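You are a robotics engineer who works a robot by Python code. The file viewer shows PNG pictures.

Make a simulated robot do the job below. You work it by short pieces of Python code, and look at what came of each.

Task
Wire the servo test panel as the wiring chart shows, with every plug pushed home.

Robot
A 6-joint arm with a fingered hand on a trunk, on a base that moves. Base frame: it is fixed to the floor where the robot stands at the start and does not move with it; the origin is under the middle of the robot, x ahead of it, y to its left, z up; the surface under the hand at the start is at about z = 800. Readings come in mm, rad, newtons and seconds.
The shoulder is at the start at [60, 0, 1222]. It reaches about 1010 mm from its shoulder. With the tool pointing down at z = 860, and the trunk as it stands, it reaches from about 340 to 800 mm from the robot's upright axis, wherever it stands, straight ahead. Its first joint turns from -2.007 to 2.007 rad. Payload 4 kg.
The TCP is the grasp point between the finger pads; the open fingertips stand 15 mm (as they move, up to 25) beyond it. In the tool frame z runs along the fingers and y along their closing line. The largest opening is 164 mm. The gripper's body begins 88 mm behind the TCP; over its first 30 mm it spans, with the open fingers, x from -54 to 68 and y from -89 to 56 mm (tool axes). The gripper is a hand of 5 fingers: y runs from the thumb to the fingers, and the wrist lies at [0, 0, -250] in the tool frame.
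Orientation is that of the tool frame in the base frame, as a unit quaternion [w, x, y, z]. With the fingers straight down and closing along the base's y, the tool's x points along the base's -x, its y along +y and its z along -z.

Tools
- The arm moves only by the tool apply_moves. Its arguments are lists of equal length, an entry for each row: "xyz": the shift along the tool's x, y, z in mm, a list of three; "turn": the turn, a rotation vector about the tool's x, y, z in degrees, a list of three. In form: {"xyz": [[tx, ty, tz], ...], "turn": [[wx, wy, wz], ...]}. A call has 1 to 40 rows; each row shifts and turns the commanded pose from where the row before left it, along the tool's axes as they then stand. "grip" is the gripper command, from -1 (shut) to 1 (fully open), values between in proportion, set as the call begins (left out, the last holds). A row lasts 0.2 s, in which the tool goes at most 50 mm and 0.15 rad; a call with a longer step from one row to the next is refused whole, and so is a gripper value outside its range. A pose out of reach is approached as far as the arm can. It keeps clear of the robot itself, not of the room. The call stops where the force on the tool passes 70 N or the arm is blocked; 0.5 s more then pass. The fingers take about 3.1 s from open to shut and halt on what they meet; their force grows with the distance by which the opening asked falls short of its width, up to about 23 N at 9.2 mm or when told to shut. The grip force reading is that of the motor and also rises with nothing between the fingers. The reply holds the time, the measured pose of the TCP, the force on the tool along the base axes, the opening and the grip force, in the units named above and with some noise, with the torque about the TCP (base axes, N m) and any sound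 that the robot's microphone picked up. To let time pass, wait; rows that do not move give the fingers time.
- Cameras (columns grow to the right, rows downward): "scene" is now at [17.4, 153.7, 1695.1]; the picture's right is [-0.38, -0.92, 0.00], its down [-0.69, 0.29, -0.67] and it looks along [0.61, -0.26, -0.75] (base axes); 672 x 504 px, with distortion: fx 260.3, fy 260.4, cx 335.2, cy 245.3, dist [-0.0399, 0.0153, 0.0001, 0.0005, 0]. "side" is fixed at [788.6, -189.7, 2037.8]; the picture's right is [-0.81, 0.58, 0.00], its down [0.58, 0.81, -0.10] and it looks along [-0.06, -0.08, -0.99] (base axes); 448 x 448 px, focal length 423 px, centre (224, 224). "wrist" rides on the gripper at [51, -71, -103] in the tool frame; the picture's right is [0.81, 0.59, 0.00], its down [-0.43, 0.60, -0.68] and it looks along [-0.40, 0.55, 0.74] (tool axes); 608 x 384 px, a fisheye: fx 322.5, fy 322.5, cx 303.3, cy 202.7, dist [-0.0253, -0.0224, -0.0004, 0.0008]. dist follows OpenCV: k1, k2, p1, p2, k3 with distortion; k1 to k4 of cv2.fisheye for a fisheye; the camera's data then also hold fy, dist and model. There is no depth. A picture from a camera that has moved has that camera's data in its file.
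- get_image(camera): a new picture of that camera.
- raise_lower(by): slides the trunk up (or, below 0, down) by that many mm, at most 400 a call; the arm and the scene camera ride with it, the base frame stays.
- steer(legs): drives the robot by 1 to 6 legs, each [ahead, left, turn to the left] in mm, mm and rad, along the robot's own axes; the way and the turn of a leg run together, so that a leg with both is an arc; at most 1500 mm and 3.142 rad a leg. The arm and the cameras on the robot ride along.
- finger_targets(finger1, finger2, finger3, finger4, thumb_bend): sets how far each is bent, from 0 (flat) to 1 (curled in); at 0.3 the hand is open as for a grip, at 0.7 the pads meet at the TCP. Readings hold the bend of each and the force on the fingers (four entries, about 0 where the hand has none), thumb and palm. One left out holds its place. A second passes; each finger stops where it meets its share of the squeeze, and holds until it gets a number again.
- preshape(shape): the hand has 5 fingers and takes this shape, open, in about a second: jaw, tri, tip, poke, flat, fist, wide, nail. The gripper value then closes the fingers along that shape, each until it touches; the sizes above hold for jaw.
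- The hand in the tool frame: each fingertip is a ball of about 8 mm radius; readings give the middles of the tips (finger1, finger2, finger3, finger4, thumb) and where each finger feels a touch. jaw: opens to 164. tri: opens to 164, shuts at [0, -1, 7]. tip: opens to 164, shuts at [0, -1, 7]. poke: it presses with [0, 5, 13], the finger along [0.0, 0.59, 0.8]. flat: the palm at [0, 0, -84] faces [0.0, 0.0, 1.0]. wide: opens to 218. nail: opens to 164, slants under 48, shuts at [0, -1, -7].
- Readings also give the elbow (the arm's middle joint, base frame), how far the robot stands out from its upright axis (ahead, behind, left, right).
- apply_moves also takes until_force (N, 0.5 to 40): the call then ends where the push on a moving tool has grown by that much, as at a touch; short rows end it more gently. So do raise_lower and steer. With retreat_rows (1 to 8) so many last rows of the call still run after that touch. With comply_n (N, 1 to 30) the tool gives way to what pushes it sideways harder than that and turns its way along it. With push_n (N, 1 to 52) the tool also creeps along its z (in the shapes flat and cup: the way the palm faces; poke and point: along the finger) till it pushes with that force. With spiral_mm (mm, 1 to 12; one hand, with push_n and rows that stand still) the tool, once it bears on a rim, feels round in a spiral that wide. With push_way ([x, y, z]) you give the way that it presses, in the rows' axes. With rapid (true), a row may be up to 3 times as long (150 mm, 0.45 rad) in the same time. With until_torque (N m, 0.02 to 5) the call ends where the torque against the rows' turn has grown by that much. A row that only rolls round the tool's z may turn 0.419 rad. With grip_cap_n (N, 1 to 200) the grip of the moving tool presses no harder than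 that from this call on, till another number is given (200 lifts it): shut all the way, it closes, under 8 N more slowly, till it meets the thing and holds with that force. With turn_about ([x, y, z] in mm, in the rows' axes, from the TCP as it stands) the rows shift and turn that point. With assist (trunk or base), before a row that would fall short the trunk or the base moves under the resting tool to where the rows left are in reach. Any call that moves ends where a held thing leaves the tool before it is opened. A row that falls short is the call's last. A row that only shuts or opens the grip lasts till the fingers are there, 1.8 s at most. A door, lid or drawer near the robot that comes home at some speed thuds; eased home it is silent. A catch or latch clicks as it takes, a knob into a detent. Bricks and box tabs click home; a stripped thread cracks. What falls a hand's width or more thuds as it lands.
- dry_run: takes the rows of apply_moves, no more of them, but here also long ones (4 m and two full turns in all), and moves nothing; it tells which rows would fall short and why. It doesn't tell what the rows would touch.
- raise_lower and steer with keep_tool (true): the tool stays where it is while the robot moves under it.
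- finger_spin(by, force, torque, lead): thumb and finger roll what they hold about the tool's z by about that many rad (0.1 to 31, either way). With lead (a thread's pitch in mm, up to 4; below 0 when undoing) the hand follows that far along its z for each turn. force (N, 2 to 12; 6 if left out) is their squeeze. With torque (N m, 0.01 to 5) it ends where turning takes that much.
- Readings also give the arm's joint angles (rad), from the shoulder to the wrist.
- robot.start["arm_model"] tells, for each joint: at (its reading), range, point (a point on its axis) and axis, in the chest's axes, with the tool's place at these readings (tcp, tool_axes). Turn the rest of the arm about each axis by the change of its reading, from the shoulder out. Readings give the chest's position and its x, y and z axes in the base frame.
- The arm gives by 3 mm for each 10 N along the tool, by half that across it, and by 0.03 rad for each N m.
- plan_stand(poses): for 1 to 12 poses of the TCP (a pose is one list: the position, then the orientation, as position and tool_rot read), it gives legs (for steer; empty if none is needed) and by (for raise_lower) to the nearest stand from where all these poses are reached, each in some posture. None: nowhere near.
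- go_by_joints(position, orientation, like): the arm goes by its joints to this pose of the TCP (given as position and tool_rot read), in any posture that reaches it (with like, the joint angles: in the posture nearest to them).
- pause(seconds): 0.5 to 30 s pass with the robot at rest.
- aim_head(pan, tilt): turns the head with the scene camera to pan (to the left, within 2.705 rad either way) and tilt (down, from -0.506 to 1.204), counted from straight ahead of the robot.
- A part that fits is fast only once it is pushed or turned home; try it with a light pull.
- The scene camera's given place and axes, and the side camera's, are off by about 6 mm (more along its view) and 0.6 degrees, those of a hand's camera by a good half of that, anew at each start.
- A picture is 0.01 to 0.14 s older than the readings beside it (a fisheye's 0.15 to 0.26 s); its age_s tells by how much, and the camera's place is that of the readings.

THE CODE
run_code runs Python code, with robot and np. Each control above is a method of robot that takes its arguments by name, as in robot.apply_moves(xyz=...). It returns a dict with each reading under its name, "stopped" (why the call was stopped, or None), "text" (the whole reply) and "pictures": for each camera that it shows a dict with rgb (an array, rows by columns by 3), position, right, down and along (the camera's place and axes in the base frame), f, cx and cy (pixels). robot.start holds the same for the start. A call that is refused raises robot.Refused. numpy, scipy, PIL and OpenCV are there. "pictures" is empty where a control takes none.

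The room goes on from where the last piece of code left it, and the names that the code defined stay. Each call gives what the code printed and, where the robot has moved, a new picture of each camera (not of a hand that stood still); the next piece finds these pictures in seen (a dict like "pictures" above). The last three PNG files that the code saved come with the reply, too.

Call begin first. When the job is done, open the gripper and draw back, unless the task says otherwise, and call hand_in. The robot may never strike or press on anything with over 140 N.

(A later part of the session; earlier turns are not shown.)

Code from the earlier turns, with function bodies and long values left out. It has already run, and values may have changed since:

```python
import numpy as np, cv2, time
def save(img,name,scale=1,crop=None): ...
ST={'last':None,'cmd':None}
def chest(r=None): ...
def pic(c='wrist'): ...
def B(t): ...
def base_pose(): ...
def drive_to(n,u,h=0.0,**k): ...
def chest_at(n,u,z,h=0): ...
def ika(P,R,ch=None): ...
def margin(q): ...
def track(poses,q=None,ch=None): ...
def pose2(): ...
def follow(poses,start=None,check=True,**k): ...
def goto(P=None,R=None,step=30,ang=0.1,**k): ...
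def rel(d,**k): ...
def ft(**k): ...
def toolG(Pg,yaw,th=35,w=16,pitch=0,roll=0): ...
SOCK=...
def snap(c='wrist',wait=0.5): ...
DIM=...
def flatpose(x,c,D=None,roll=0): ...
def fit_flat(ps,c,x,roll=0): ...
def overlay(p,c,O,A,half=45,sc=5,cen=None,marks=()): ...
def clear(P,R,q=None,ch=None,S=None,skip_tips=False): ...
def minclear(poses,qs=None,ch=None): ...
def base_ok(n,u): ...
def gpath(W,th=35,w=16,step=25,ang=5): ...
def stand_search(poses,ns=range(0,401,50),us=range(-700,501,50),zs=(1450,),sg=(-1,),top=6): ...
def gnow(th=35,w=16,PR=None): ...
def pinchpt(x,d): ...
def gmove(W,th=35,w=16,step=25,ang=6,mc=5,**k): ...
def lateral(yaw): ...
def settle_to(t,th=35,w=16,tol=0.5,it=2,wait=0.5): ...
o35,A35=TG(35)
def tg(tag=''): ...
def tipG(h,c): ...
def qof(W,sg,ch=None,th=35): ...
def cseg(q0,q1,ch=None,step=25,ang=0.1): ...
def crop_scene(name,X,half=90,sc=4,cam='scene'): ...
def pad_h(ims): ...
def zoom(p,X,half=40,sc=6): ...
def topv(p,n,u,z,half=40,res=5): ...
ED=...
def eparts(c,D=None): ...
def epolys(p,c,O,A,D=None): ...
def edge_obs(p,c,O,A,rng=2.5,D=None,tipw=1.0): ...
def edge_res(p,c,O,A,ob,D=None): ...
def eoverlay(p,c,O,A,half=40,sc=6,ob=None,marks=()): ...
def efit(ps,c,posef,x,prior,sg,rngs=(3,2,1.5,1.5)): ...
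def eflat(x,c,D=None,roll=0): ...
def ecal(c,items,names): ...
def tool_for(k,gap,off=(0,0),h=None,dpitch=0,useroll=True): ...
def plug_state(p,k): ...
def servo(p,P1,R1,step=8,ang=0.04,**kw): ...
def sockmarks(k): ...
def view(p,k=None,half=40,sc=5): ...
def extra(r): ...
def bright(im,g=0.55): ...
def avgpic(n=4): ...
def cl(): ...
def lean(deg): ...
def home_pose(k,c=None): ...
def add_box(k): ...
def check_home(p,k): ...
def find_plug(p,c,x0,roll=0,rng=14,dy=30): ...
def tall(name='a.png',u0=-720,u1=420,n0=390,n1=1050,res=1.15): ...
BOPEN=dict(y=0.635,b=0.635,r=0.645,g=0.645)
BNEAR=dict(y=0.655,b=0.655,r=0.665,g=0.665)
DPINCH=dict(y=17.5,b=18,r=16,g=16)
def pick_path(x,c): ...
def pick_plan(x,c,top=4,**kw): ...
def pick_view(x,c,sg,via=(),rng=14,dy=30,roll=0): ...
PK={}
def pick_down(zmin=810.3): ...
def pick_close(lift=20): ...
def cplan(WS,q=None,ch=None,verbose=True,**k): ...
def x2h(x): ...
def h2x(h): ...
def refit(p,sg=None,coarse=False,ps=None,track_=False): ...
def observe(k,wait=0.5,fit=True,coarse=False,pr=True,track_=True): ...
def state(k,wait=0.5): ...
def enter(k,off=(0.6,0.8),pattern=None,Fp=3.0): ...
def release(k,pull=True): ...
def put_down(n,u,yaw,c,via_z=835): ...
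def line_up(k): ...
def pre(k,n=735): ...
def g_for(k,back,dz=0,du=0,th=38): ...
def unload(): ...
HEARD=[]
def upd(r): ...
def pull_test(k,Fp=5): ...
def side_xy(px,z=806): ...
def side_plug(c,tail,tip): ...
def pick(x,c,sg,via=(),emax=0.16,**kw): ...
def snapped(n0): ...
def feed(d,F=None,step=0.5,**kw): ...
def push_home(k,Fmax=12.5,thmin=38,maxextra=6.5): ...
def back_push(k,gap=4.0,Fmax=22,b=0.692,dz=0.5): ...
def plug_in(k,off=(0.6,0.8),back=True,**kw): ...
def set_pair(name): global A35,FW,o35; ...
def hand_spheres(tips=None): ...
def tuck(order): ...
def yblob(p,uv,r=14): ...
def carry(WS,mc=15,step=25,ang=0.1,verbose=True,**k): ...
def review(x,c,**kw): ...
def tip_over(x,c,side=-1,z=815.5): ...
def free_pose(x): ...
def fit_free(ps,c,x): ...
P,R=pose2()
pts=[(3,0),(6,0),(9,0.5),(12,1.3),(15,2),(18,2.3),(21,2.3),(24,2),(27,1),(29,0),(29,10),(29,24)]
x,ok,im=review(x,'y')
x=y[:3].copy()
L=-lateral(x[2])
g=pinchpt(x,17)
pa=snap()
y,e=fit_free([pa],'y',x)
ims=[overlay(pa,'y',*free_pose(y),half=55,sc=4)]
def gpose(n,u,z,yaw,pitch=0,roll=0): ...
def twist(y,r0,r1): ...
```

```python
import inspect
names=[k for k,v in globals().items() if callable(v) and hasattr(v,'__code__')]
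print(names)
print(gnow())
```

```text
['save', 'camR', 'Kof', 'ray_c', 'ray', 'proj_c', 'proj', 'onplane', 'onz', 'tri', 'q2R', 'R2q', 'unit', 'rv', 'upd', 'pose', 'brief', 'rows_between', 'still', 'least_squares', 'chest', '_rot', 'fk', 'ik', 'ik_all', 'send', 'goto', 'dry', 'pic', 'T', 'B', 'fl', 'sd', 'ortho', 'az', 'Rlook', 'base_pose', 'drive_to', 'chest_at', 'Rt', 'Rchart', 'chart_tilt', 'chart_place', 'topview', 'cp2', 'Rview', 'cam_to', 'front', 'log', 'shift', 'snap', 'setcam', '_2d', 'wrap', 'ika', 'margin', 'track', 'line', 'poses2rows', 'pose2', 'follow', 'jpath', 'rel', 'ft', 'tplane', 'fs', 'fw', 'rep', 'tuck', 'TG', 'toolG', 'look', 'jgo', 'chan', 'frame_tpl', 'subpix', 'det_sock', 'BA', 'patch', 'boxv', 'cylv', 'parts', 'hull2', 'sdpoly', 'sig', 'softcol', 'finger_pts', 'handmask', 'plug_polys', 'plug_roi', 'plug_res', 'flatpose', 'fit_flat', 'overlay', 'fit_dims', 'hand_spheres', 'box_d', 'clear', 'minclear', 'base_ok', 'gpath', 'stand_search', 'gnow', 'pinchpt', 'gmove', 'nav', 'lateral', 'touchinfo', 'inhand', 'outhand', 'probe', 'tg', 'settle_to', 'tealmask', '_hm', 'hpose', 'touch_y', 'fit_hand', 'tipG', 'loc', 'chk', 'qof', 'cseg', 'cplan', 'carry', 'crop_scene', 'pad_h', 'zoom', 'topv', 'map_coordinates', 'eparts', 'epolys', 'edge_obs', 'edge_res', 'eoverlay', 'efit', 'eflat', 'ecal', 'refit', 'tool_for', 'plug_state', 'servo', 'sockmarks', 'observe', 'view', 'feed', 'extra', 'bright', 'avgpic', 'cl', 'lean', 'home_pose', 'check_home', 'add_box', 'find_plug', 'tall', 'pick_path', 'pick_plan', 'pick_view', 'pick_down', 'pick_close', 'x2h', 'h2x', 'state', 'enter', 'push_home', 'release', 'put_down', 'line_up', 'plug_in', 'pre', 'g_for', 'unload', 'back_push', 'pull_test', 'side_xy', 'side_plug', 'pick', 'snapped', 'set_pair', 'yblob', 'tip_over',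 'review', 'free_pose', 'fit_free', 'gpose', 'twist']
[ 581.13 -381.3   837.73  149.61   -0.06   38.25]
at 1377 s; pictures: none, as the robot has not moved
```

```python
p=snap(); s=pic('scene'); 
save(pad_h([bright(p['rgb'],.8),s['rgb']]),'a.png')
t=tall(); 
print(type(t))
print(cl())
print(ST['last']['text'])
print(SOCK); print(DIM); print(ED); print(BOPEN,BNEAR,DPINCH)
```

```text
<class 'dict'>
{'table': 24.5, 'mods': 0.7}
time: 1377.6
position: [492.5, -491.0, 843.8]
tool_rot: [-0.004, 0.906, -0.007, -0.423]
ft_force: [0.8, -0.1, -0.1]
mean force: [-0.03, -0.09, -0.53]
wrist_torque: [0.02, -0.02, -0.03]
width: 50.1
grip_force: 9.7
shape: fingers
bend: [0.7, 0.8, 0.69, 0.93, 1.0]
finger forces: [9.4, 0.0, 9.5, 0.0, 0.1, 0.0]
fingertips: [[11.0, -4.8, 2.7], [0.7, -1.2, -13.4], [-8.8, 8.6, 4.0], [18.2, 4.7, -33.9], [-0.4, 31.6, -49.0]]
touch: [[8.6, -1.5, 9.3], -, [-4.8, 9.0, 11.7], -, -]
joint angles: [0.024, 1.756, 0.0, 0.906, -0.164, 1.342, 1.47]
elbow: [467.3, -445.0, 1348.6]
trunk travel left (down, up): [-979.0, 11.0]
robot x, y, heading: [75.6, -353.4, -0.201]
stands out: [682.0, 349.0, 308.0, 308.0]
chest position: [79.1, -354.4, 1450.1]
chest axes: [[0.9793, -0.2023, -0.0021], [0.2023, 0.9793, -0.0008], [0.0022, 0.0004, 1.0]]
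head pan, tilt: [0.002, 1.002]
{'MAIN': (-92, 973.5, 'r'), 'AUX': (-132, 973.5, 'r'), 'LAMP': (-196, 973.5, 'r'), 'POWER': (-260, 973.5, 'r'), 'BUS': (-299, 973.5, 'y'), 'USB': (-338.5, 973.5, 'b'), 'STOP': (-379, 973.5, 'g'), 'TOUCH': (-419, 973.5, 'g'), 'PAD': (-488, 973.5, 'g'), 'CAM': (-568, 973, 'b'), 'SW': (-650, 973, 'g'), 'BASE_IN': (-104, 862, 'y'), 'BASE_OUT': (-144, 862, 'y'), 'ELB_IN': (-229.5, 862, 'y'), 'ELB_OUT': (-269.5, 862, 'y'), 'SH_IN': (-353, 862, 'y'), 'SH_OUT': (-393, 862, 'y'), 'GRIP_IN': (-477.5, 862, 'y'), 'GRIP_OUT': (-517.5, 862, 'y'), 'WR_IN': (-604, 861.5, 'y'), 'WR_OUT': (-644, 861.5, 'y')}
{'y': {'L': np.float64(27.03004423105163), 'W': np.float64(16.930161651230478), 'H': np.float64(12.96838852648485), 'tl': 13, 'tw': 11.7, 'th': 8.0, 'rr': np.float64(3.7850208603078324), 'rl': 8.0}, 'b': {'L': np.float64(29.00621126784325), 'W': np.float64(17.037830913090104), 'H': np.float64(11.486295792659831), 'tl': 9, 'tw': 12.0, 'th': 4.5, 'rr': np.float64(3.7733824277707537), 'rl': 8.0}, 'r': {'L': np.float64(27.56978823597493), 'W': np.float64(13.09742156957627), 'H': np.float64(13.09742156957627), 'tl': 10.0, 'tw': 5.5, 'th': 5.5, 'rr': np.float64(3.6725390145408223), 'rl': 8.0}, 'g': {'L': 26.0, 'W': 12.0, 'H': 12.0, 'tl': 14.0, 'tw': 3.5, 'th': 3.5, 'rr': 3.3, 'rl': 8.0}}
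{'y': {'L': np.float64(27.239630869376565), 'W': np.float64(17.074195006923226), 'H': np.float64(11.490974433093484), 'c': 0.5, 'tl': 12.5, 'tw': np.float64(12.18342015581312), 'th': np.float64(7.662938039549335), 'tc': 0.8}, 'b': {'L': 28.0, 'W': 16.0, 'H': 10.5, 'c': 0.5, 'tl': 9.0, 'tw': 12.0, 'th': 4.5, 'tc': 1.0}, 'r': {'L': 26.0, 'W': 12.0, 'H': 12.0, 'c': 0.4, 'tl': 9.5, 'tw': 5.5, 'th': 5.5, 'tc': 1.0}, 'g': {'L': 26.0, 'W': 12.0, 'H': 12.0, 'c': 0.4, 'tl': 12.0, 'tw': 3.5, 'th': 3.5, 'tc': 0.7}}
{'y': 0.635, 'b': 0.635, 'r': 0.645, 'g': 0.645} {'y': 0.655, 'b': 0.655, 'r': 0.665, 'g': 0.665} {'y': 17.5, 'b': 18, 'r': 16, 'g': 16}
at 1378 s; pictures: scene, wrist, side, a.png
```

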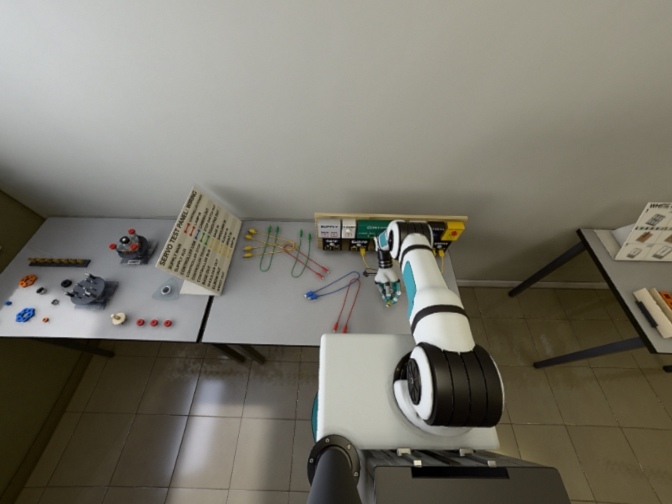

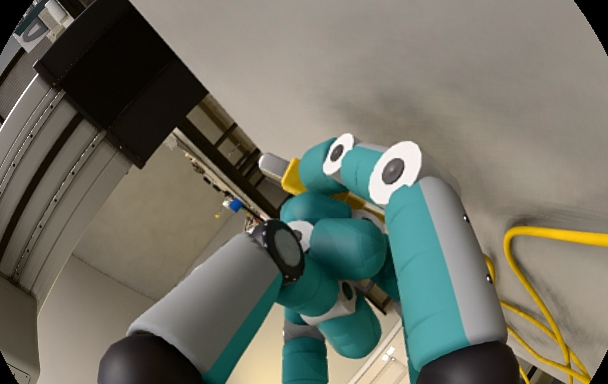

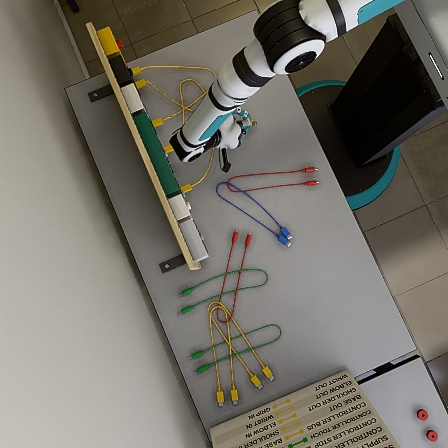

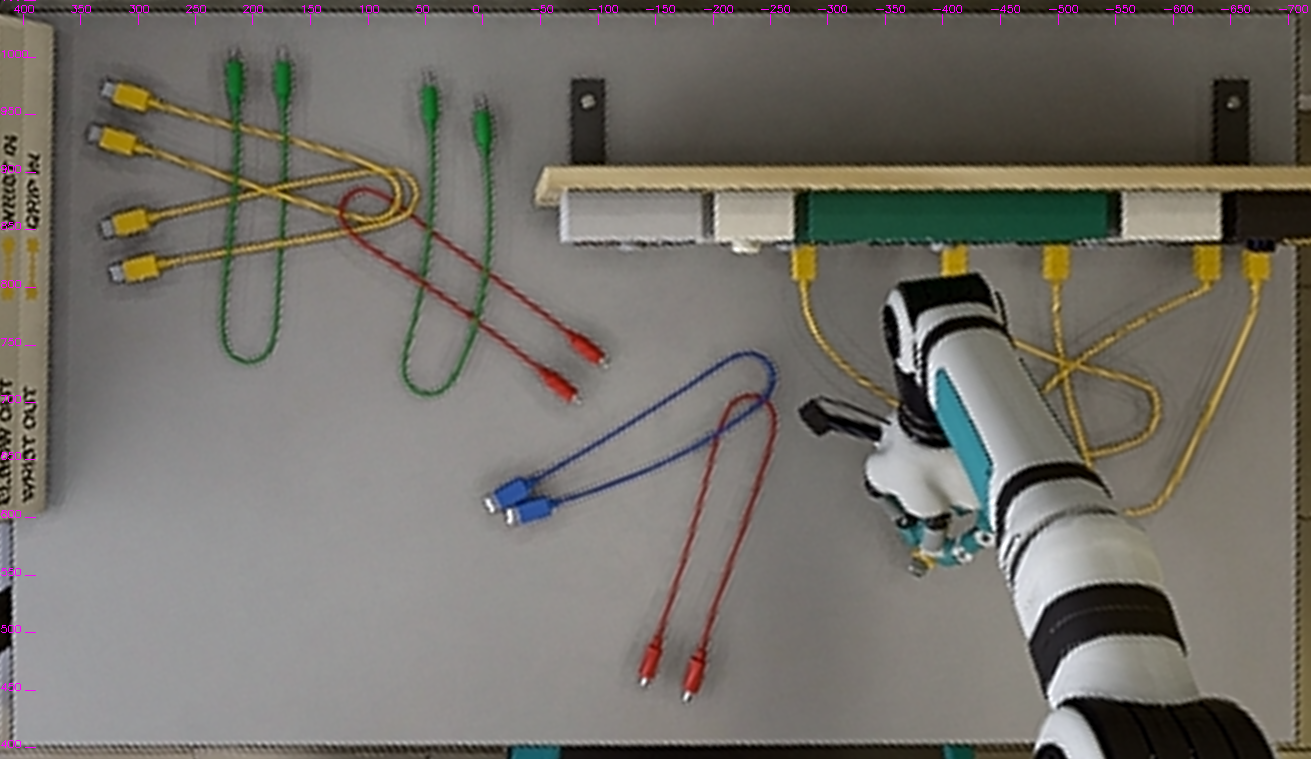

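```python
g=gnow()
for d in [(-40,0,0),(-60,0,0),(-40,40,0),(-60,60,0)]:
  for yw in (150,135,120):
    for z in (838,820):
        P,R=gpose(g[0]+d[0],g[1]+d[1],z,yw,roll=38); S=[s for s in ika(P,R) if s[5]>0]
        print(d,yw,z,[ (np.round(s,2),round(margin(s),2)) for s in S],{a:round(b) for a,b in clear(P,R,S[0]).items() if b<30} if S else None)
```

```text
(-40, 0, 0) 150 838 [(array([ 0.02,  1.68,  0.  ,  1.12, -0.17,  1.21,  1.49]), 0.21)] {'table': 25}
(-40, 0, 0) 150 820 [(array([ 0.02,  1.74,  0.  ,  1.04, -0.17,  1.22,  1.48]), 0.19)] {'table': 7}
(-40, 0, 0) 135 838 [(array([ 0.12,  1.69,  0.  ,  1.08, -0.04,  1.24,  1.55]), 0.17)] {'table': 25}
(-40, 0, 0) 135 820 [(array([ 0.12,  1.75,  0.  ,  1.  , -0.04,  1.25,  1.55]), 0.16)] {'table': 7}
(-40, 0, 0) 120 838 [(array([0.22, 1.69, 0.  , 1.08, 0.1 , 1.24, 1.61]), 0.18)] {'table': 25}
(-40, 0, 0) 120 820 [(array([0.22, 1.75, 0.  , 1.01, 0.09, 1.25, 1.61]), 0.16)] {'table': 7}
(-60, 0, 0) 150 838 [(array([ 0.03,  1.65,  0.  ,  1.2 , -0.18,  1.15,  1.5 ]), 0.26)] {'table': 25}
(-60, 0, 0) 150 820 [(array([ 0.03,  1.71,  0.  ,  1.13, -0.18,  1.16,  1.5 ]), 0.25)] {'table': 7}
(-60, 0, 0) 135 838 [(array([ 0.12,  1.66,  0.  ,  1.17, -0.04,  1.18,  1.55]), 0.24)] {'table': 25}
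(-60, 0, 0) 135 820 [(array([ 0.12,  1.72,  0.  ,  1.1 , -0.04,  1.19,  1.55]), 0.22)] {'table': 7}
(-60, 0, 0) 120 838 [(array([0.22, 1.66, 0.  , 1.17, 0.09, 1.18, 1.6 ]), 0.24)] {'table': 25}
(-60, 0, 0) 120 820 [(array([0.22, 1.72, 0.  , 1.1 , 0.09, 1.19, 1.6 ]), 0.22)] {'table': 7}
(-40, 40, 0) 150 838 [(array([-0.05,  1.68,  0.  ,  1.11, -0.11,  1.21,  1.51]), 0.2)] {'table': 25}
(-40, 40, 0) 150 820 [(array([-0.05,  1.74,  0.  ,  1.04, -0.11,  1.23,  1.51]), 0.18)] {'table': 7}
(-40, 40, 0) 135 838 [(array([0.04, 1.69, 0.  , 1.09, 0.02, 1.23, 1.57]), 0.18)] {'table': 25}
(-40, 40, 0) 135 820 [(array([0.04, 1.75, 0.  , 1.02, 0.02, 1.24, 1.58]), 0.17)] {'table': 7}
(-40, 40, 0) 120 838 [(array([0.14, 1.68, 0.  , 1.11, 0.16, 1.21, 1.63]), 0.2)] {'table': 25}
(-40, 40, 0) 120 820 [(array([0.14, 1.74, 0.  , 1.04, 0.16, 1.23, 1.64]), 0.19)] {'table': 7}
(-60, 60, 0) 150 838 [(array([-0.09,  1.65,  0.  ,  1.19, -0.08,  1.16,  1.53]), 0.25)] {'table': 25}
(-60, 60, 0) 150 820 [(array([-0.09,  1.71,  0.  ,  1.12, -0.08,  1.17,  1.53]), 0.24)] {'table': 7}
(-60, 60, 0) 135 838 [(array([0.01, 1.66, 0.  , 1.18, 0.05, 1.17, 1.59]), 0.25)] {'table': 25}
(-60, 60, 0) 135 820 [(array([0.01, 1.71, 0.  , 1.11, 0.05, 1.18, 1.59]), 0.23)] {'table': 7}
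(-60, 60, 0) 120 838 [(array([0.11, 1.65, 0.  , 1.21, 0.19, 1.14, 1.63]), 0.27)] {'table': 25}
(-60, 60, 0) 120 820 [(array([0.11, 1.71, 0.  , 1.14, 0.19, 1.16, 1.64]), 0.26)] {'table': 7}
at 1378 s; pictures: none, as the robot has not moved
```

```python
rel([-15,0,2],step=5); g=gnow(); goto(*gpose(540,-378,840,135,roll=38),step=8,ang=0.05); tg()
im=[zoom(snap(),(300,170),55,4)]
cmin=clear(*pose2())['table']; r=rel([0,0,-(cmin-6)],step=4); r=rel([0,0,-9],step=1,until_force=1.6); print(r['stopped'],gnow(),clear(*pose2())['table']); rel([0,0,1])
im.append(zoom(snap(),(300,170),55,4))
ft(finger1=0.66,finger3=0.66); ft(finger1=0.62,finger3=0.62); im.append(zoom(snap(),(300,170),55,4))
save(pad_h(im),'a.png')
```

```text
b [0.7, 0.8, 0.69, 0.93, 1.0] f3 [ 1.36 12.17  4.01] f1 [ -0.04 -11.72   4.61] ff [9.5, 0.1, 9.5, 0.1, 0.0]
stopped in row 5: the force on the tool changed by as much as was asked; the commanded pose now lies on the row's line, as far along as the tool got [ 539.44 -376.29  817.32  135.25    0.05   38.04] 5.101726984019024
at 1387 s; pictures: scene, wrist, side, a.png
```

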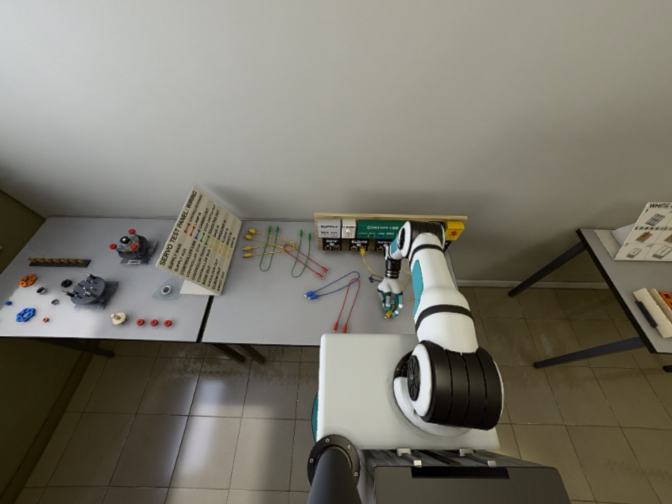

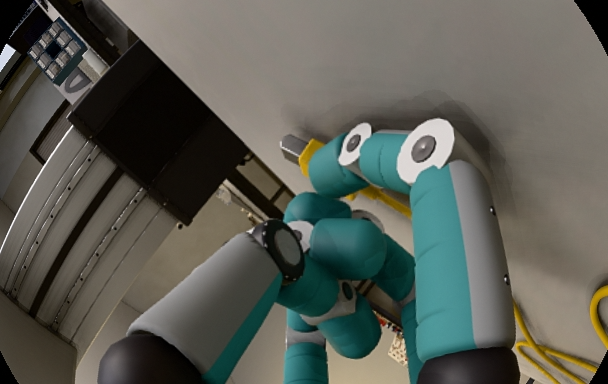

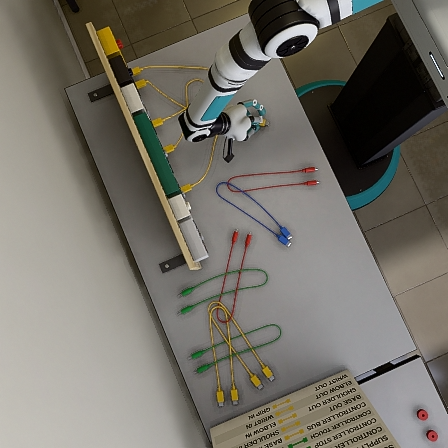

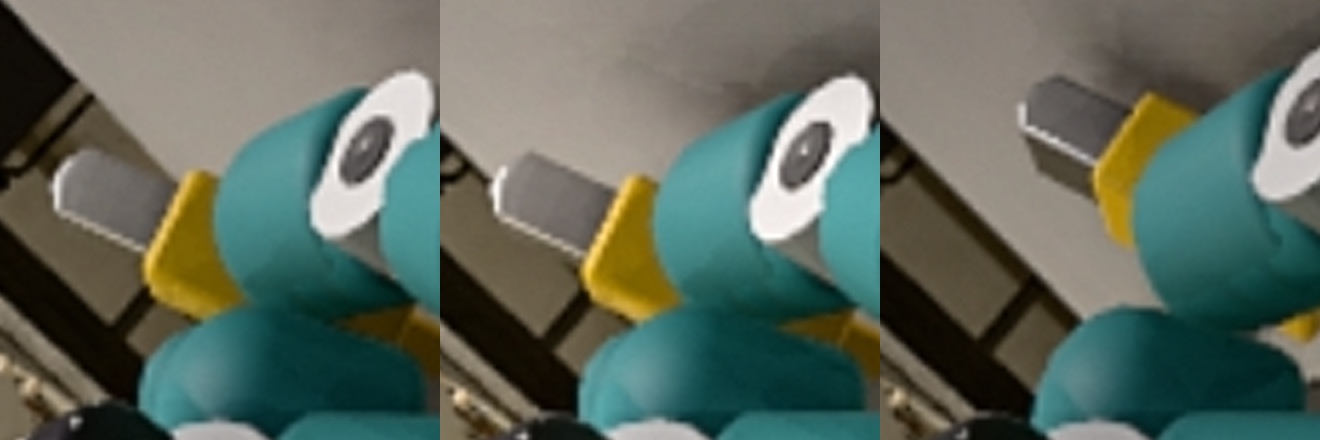

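```python
P,R=pose2(); goto(P+(R@A35[:,2])*35,R,step=6); im=[zoom(snap(),(300,150),70,3)]
goto(*gpose(540,-377,865,135)); ft(finger1=0.635,finger3=0.635)
x0=np.array([540+15*np.cos(np.radians(135)),-377+15*np.sin(np.radians(135)),135])
x,ok,i2=review(x0,'y'); im.append(i2)
y,e=fit_free([PK['p']],'y',x); print(y,e)
im.append(overlay(PK['p'],'y',*free_pose(y),half=55,sc=4))
save(pad_h(im),'a.png')
```

```text
plug [ 524.96 -368.52  139.99] res 0.24, on side 0.25
[ 530.59 -367.88  137.21  121.79  -23.91    2.06] 0.20657022047023071
at 1394 s; pictures: scene, wrist, side, a.png
```

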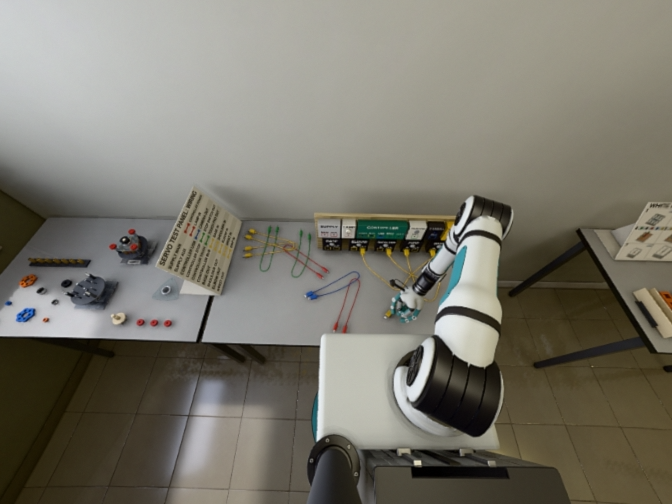

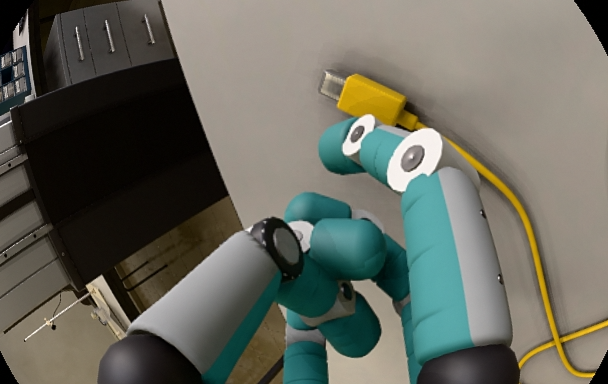

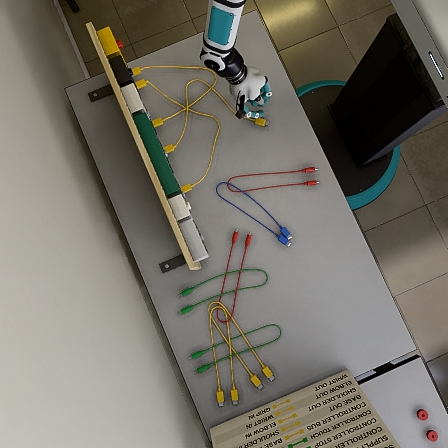

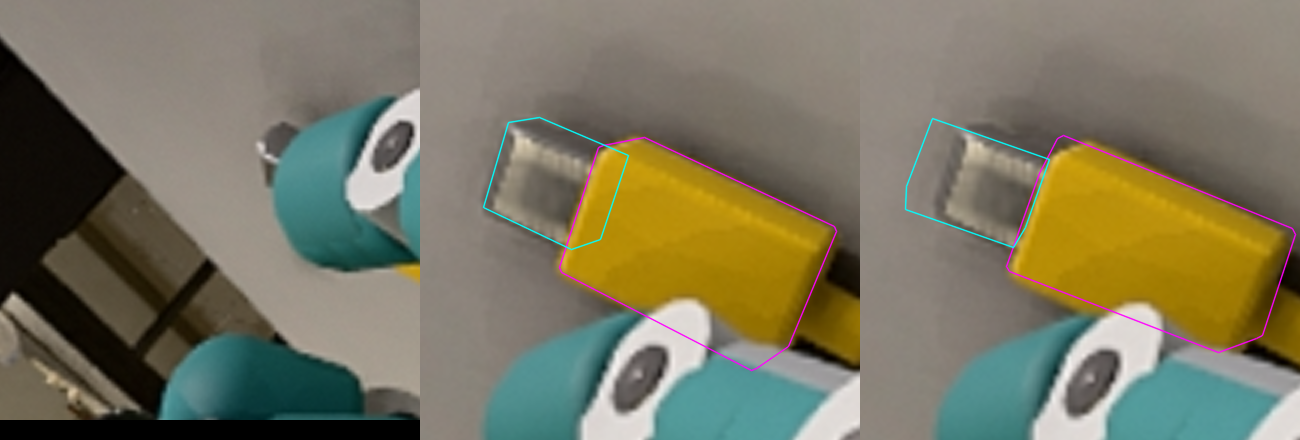

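```python
g=pinchpt(x,17.5); v=g+46*lateral(x[2]); gmove([(*v,843,x[2])]); p=snap(); x,e=find_plug(p,'y',x); print(x,e,fit_flat([p],'y',x,roll=90)[1]); PK.update(x=x,c='y',p=p,roll=0)
y,e=fit_free([p],'y',x); print(y,e)
save(pad_h([overlay(p,'y',*flatpose(x,'y'),half=55,sc=4),overlay(p,'y',*free_pose(y),half=55,sc=4)]),'a.png')
pick_plan(x,'y')
```

```text
[ 525.47 -368.5   139.61] 0.09551069055562852 0.2720993032886097
[ 527.02 -368.32  139.02    2.49   -2.65    3.  ] 0.10602290689219271
here 0.4 151.6601885505206 -332.1394996215002 1450.7 0.63 0.73 [0.39, 1.35, 0.0, 1.66, 0.27, 0.74, 0.69] [0.31, 1.26, 0.0, 1.7, 0.32, 0.78, 0.73]
0.4 150 -350 1450 0.64 0.72 [0.35, 1.35, 0.0, 1.67, 0.3, 0.73, 0.69] [0.27, 1.25, 0.0, 1.72, 0.35, 0.77, 0.73]
0.39 200 -300 1450 0.71 0.66 [0.51, 1.33, 0.0, 1.75, 0.18, 0.67, 0.65] [0.42, 1.23, 0.0, 1.81, 0.25, 0.71, 0.67]
0.39 200 -350 1450 0.7 0.61 [0.39, 1.33, 0.0, 1.81, 0.31, 0.62, 0.63] [0.31, 1.22, 0.0, 1.86, 0.37, 0.67, 0.67]
0.39 150 -300 1450 0.6 0.77 [0.45, 1.36, 0.0, 1.61, 0.2, 0.78, 0.69] [0.37, 1.26, 0.0, 1.67, 0.26, 0.81, 0.72]
{'table': 1.6}
at 1395 s; pictures: scene, wrist, side, a.png
```

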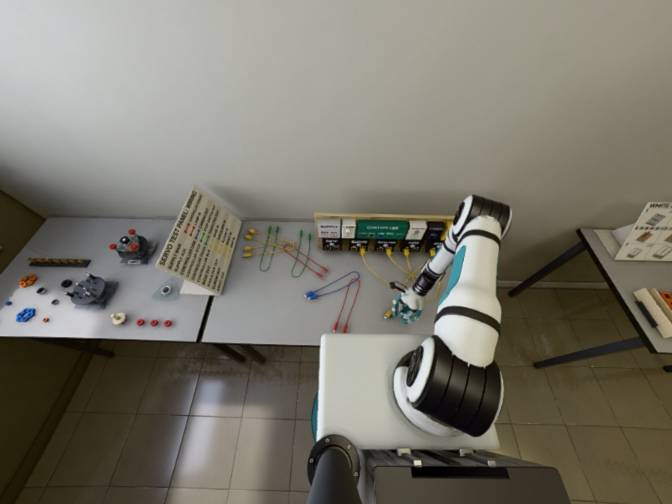

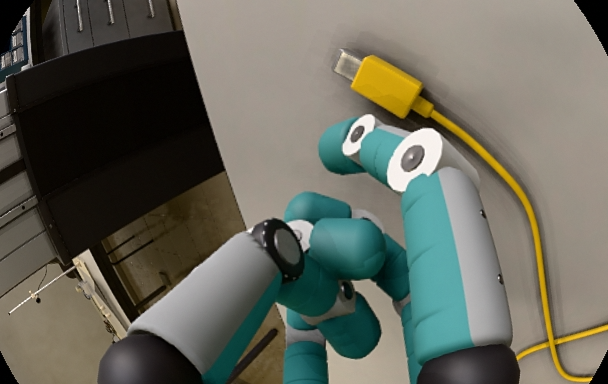

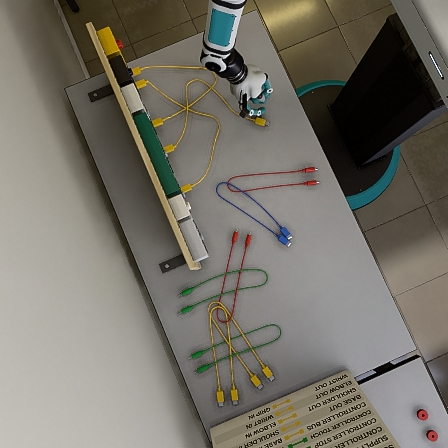

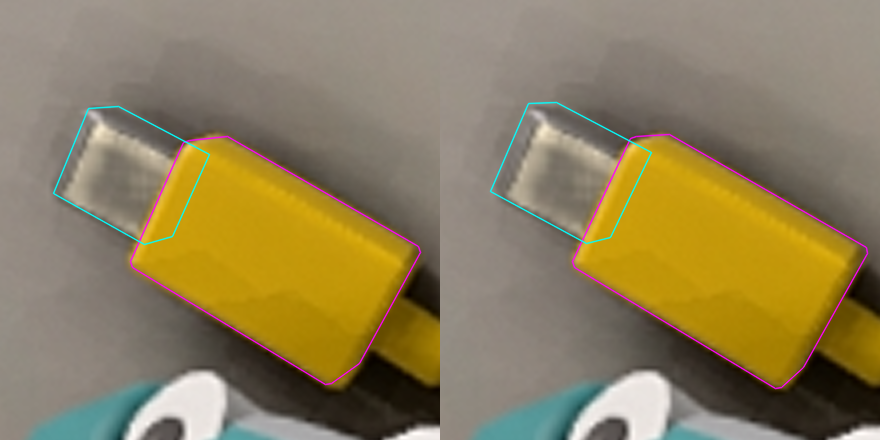

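```python
ims=[]
try:
    ims.append(pick_down()); ims.append(pick_close())
finally: save(pad_h(ims),'a.png')
for WS in ([((600,-330,930,90),1),((640,-260,930,20),-1),pre('ELB_IN')],[((600,-330,930,100),1),pre('ELB_IN')]):
    try: cplan(WS)
    except Exception as e: print('err',e)
print(stand_search([gpose(735,-230,872,0),gpose(815,-230,860,0)],top=5))
```

```text
down at [ 537.43 -379.58  811.41] want [ 538.8  -379.84] touch [(3, np.float64(800.0))] F [0.4, 0.38, 0.43]
 b [0.68, 0.8, 0.67, 0.93, 1.0] f3 [ 0.38 14.31  2.95] f1 [  0.68 -13.43   2.06] ff [8.0, 0.1, 8.0, 0.1, 0.1]
touch [ 0.72 -7.44  2.41] [0.51 9.8  2.68]
h [16.84  0.42  2.07 -2.82 -9.74 -0.08] e 0.32
carry 77 rows margin 0.40 {'table': 36.7} yaw 134..360 pitch -0..37 q [-0.25  1.35  1.78  0.26 -0.6  -2.52]
carry 61 rows margin 0.49 {'table': 39.9} yaw 134..360 pitch -0..40 q [-0.25  1.35  1.78  0.26 -0.6  -2.52]
[(np.float64(0.39), 200, -300, 1450, 0.47, np.float64(0.55), [-0.21, 1.35, 0.0, 1.92, 0.18, -0.73, -2.47], [-0.17, 1.39, 0.0, 1.68, 0.19, -0.55, -2.53]), (np.float64(0.39), 200, -350, 1450, 0.44, np.float64(0.52), [-0.35, 1.35, 0.0, 1.89, 0.31, -0.7, -2.46], [-0.28, 1.4, 0.0, 1.65, 0.33, -0.52, -2.56]), (np.float64(0.39), 150, -300, 1450, 0.42, np.float64(0.43), [-0.18, 1.35, 0.0, 1.8, 0.18, -0.62, -2.51], [-0.15, 1.43, 0.0, 1.53, 0.21, -0.43, -2.58]), (np.float64(0.38), 250, -300, 1450, 0.51, np.float64(0.67), [-0.24, 1.36, 0.0, 2.03, 0.18, -0.85, -2.43], [-0.19, 1.38, 0.0, 1.82, 0.18, -0.67, -2.5]), (np.float64(0.38), 200, -250, 1450, 0.48, np.float64(0.56), [-0.06, 1.35, 0.0, 1.94, 0.05, -0.75, -2.5], [-0.05, 1.39, 0.0, 1.7, 0.05, -0.56, -2.52])]
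at 1409 s; pictures: scene, wrist, side, a.png
```

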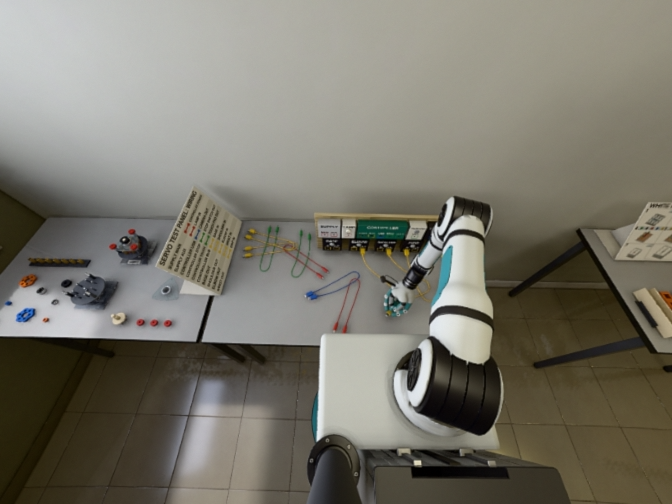

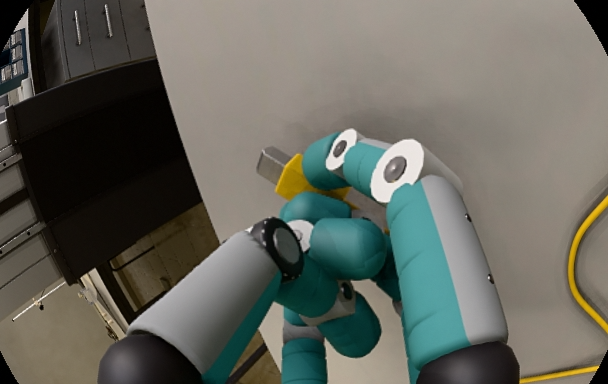

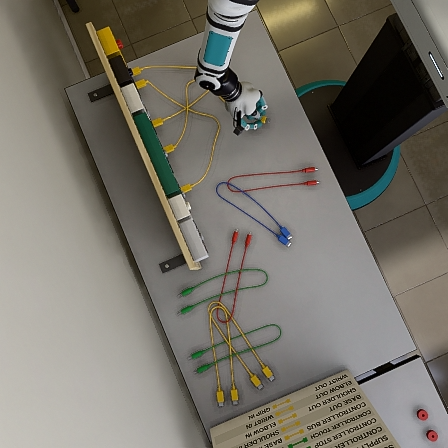

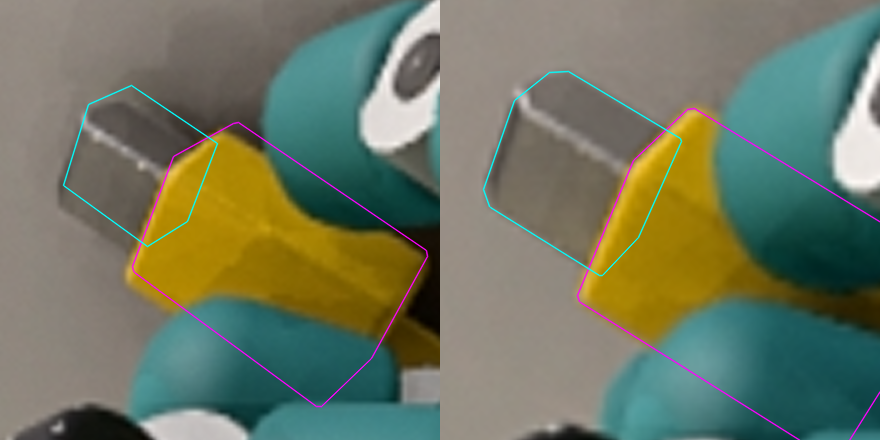

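```python
rel([0,0,40],step=10)
ps=[gpose(735,-230,872,0),gpose(800,-230,860,0),gpose(815,-230,860,0,pitch=-3),gpose(815,-230,860,0,pitch=10)]
for r in stand_search(ps,sg=(1,),top=8): print(*r)
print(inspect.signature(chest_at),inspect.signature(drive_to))
for b in [(200,-30),(200,-80),(200,20)]:
    for r in stand_search(ps,ns=[b[0]],us=[b[1]],sg=(1,)): print(*r)
```

```text
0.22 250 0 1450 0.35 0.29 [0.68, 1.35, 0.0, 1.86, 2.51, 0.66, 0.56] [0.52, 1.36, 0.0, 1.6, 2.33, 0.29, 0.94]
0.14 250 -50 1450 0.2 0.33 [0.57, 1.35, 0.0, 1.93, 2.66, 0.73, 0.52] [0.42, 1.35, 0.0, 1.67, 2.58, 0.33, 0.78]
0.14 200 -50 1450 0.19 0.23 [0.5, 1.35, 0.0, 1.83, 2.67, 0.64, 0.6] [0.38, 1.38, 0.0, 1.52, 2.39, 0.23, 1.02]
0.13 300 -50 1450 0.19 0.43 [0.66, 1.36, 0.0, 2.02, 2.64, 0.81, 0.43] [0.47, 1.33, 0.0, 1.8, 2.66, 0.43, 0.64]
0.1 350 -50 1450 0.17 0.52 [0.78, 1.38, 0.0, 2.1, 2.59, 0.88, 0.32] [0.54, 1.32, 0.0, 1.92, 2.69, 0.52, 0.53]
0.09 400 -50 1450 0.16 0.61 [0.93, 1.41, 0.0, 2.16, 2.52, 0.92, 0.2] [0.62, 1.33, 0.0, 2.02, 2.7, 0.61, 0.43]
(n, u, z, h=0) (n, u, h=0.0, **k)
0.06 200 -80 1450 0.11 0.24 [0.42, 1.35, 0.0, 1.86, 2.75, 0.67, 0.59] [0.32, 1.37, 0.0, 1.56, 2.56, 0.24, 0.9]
at 1411 s; pictures: scene, wrist, side
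```

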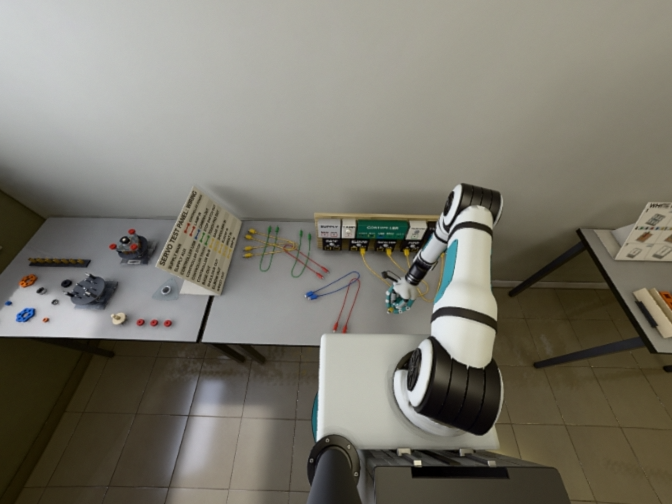

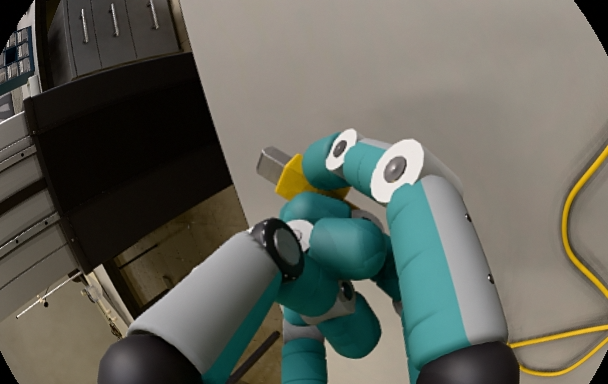

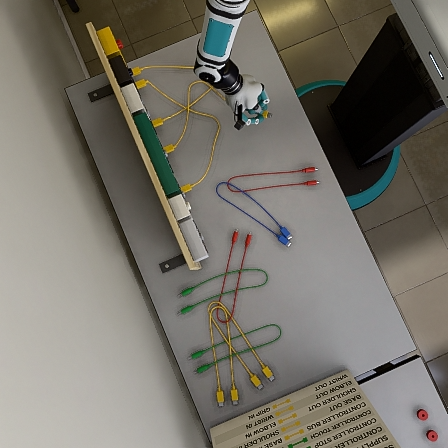

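```python
print(base_pose(),[base_ok(*a) for a in [(200,-200),(250,-100),(250,0),(250,-50),(200,0)]])
g=gnow(); gmove([(600,-340,900,125)]); 
P,R=pose2()
for b in [(151,-331),(200,-200),(250,-100),(250,0)]:
    ch=chest_at(*b,1450); q=[s for s in ika(P,R,ch) if s[5]>0][0]; print(b,np.round(q,2),round(margin(q),2),{a:round(v) for a,v in clear(P,R,q,ch).items() if v<60})
ch=chest_at(250,0,1450)
ps=gpath([(600,-340,900,125,0),(620,-290,910,60,0),(680,-240,900,10,0),(735,-230,872,0,0)],35,16,25,6); qs,m,js=track(ps,q,ch); print(m,len(qs),len(ps),np.round(qs[-1],2),minclear(ps,qs,ch))
```

```text
(array([ 151.72, -331.92]), np.float64(0.006823777227239897)) [True, True, True, True, True]
(151, -331) [0.26 1.34 0.   1.56 0.53 0.81 0.85] 0.6 {}
(200, -200) [0.54 1.34 0.   1.54 0.31 0.86 0.77] 0.56 {}
(250, -100) [0.76 1.37 0.   1.46 0.14 0.92 0.71] 0.49 {}
(250, 0) [0.88 1.48 0.   1.14 0.04 1.13 0.67] 0.29 {}
0.29844111866874634 23 23 [0.68 1.35 0.   1.86 2.51 0.66 0.56] {'table': 66.1, 'mods': 88.3, 'board': 126.3, 'wall': 314.3, 'kBASE': 110.4, 'kELB': 78.4, 'kSH': 129.4, 'kGRIP': 175.6, 'kWR': 237.7, 'kLAMPK': 96.4, 'kPADK': 118.9, 'kCAMK': 143.9, 'kSWK': 192.8, 'pWR_OUT': 270.9, 'pGRIP_IN': 175.0, 'pELB_OUT': 63.4, 'pWR_IN': 241.4, 'pSH_OUT': 145.6, 'chart': 566.1}
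at 1412 s; pictures: scene, wrist, side
```

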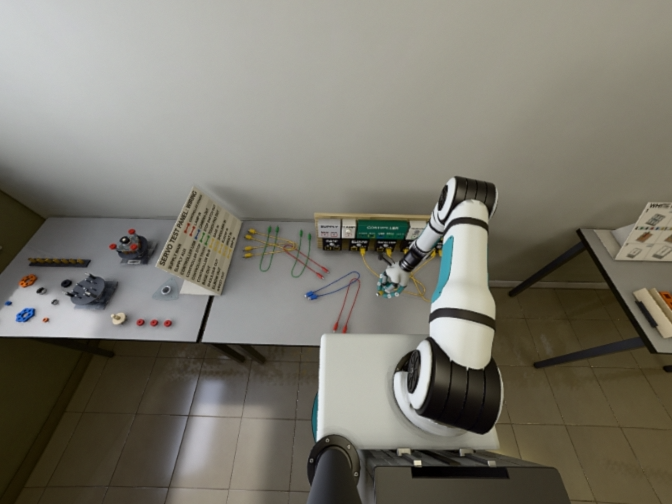

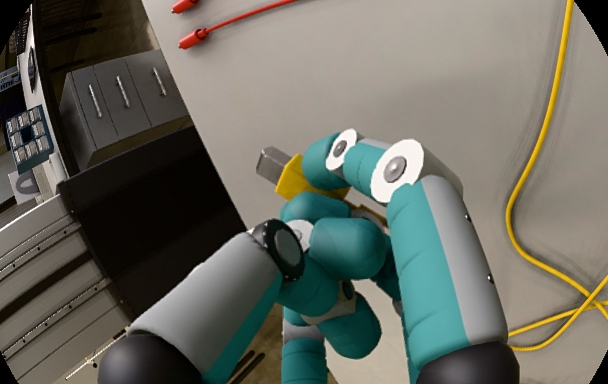

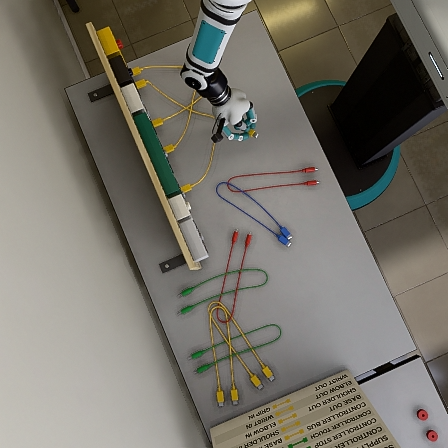

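```python
r=drive_to(250,-100,keep_tool=True); print(r['stopped'],base_pose(),gnow(),r['joint angles'])
r=drive_to(250,0,keep_tool=True); print(r['stopped'],base_pose(),gnow(),r['joint angles']); tg()
gmove([(620,-290,910,60,0),(680,-240,900,10,0),(735,-230,874,0,0)]); tg(); print(ST['last']['joint angles'],chest()[0])
```

```text
base (array([ 247.21, -100.25]), np.float64(0.015395115654354863)) None
None (array([ 247.21, -100.25]), np.float64(0.015395115654354863)) [ 597.84 -337.47  898.97  125.66   -0.09   -0.13] [0.773, 1.363, 0.0, 1.461, 0.138, 0.923, 0.7]
base (array([250.27,  -3.07]), np.float64(0.0013138562734467674)) None
None (array([250.27,  -3.07]), np.float64(0.0013138562734467674)) [ 599.12 -339.84  898.6   125.64   -0.24   -0.04] [0.883, 1.475, 0.0, 1.152, 0.042, 1.127, 0.663]
 b [0.68, 0.8, 0.67, 0.93, 1.0] f3 [ 0.38 14.31  2.95] f1 [  1.57 -13.06   2.56] ff [8.0, 0.0, 8.0, 0.0, 0.1]
 b [0.68, 0.8, 0.67, 0.93, 1.0] f3 [ 0.38 14.31  2.95] f1 [  1.57 -13.06   2.56] ff [7.9, 0.0, 7.9, 0.0, 0.1]
[0.677, 1.34, 0.0, 1.874, 2.529, 0.674, 0.552] [ 244.5  -54.2 1450.6]
at 1426 s; pictures: scene, wrist, side
```

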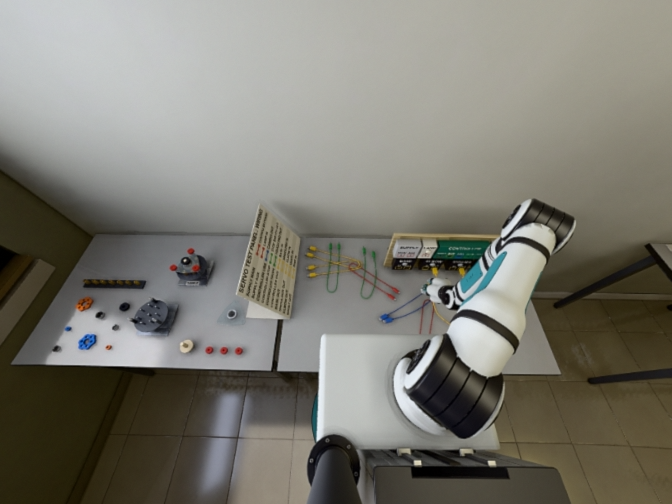

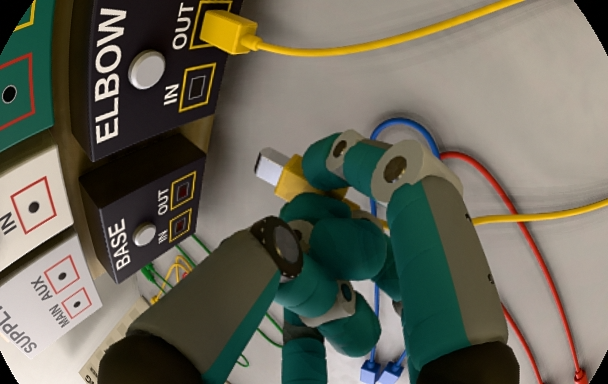

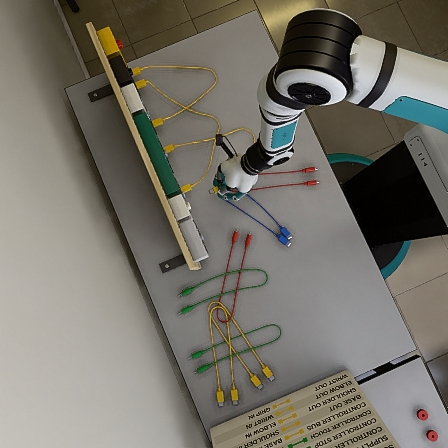

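```python
plug_in('ELB_IN'); print(HEARD[-3:], ST['last']['joint angles'])
```

```text
tip [-68.61   0.83  17.67] ang [ 0.4 -8.1  0.1] x [15.5  1.2  0.1  0.1 -8.   0.3] e 0.38 nl 6 F [-0.2  0.4 -0.1] ff 7.8 7.9
tip [-23.15  -0.02   0.39] ang [-0.  -0.2  0.1] x [15.5  1.2 -0.   0.1 -8.3  0.3] e 0.37 nl 3 F [0.1 0.1 0. ] ff 7.9 8.0
  probe [0. 0.] tip [ 5.51  1.79 -0.25] F [-2.7  0.4 -0.1] depth 3.9 
  push depth/force 5.5/2.6(0.4,-0.1) 5.9/3.2(-0.5,-0.6) 7.8/5.7(0.7,-0.1) 8.3/7.3(0.9,0.4) 10.4/12.9(0.6,3.7) ff [17.9, 0.0, 9.2, 0.0, 0.0, 0.2] {'mods': 9.3, 'kELB': 11.4, 'pELB_OUT': 3.4}
  back push -42.8/2.0 -41.7/4.0 -40.5/2.9 -42.9/2.1 -41.6/1.0 -39.5/2.7 -38.7/4.4 -40.0/7.8 -39.1/9.2 -38.8/10.6 -36.7/12.4 -36.4/16.0 -35.3/17.9 -34.8/19.4
   [1488.8] heard: snap
home check ELB_IN [-0.29 -0.09  0.27  0.09 -1.74  0.01] e 0.34 nl 6
done: ['WR_OUT', 'GRIP_IN', 'ELB_OUT', 'WR_IN', 'SH_OUT']
[(1056.8, 'heard: snap'), (1295.7, 'heard: snap'), (1488.8, 'heard: snap')] [0.707, 1.312, 0.0, 1.923, 2.505, 0.738, 0.538]
at 1500 s; pictures: scene, wrist, side, a.png
```

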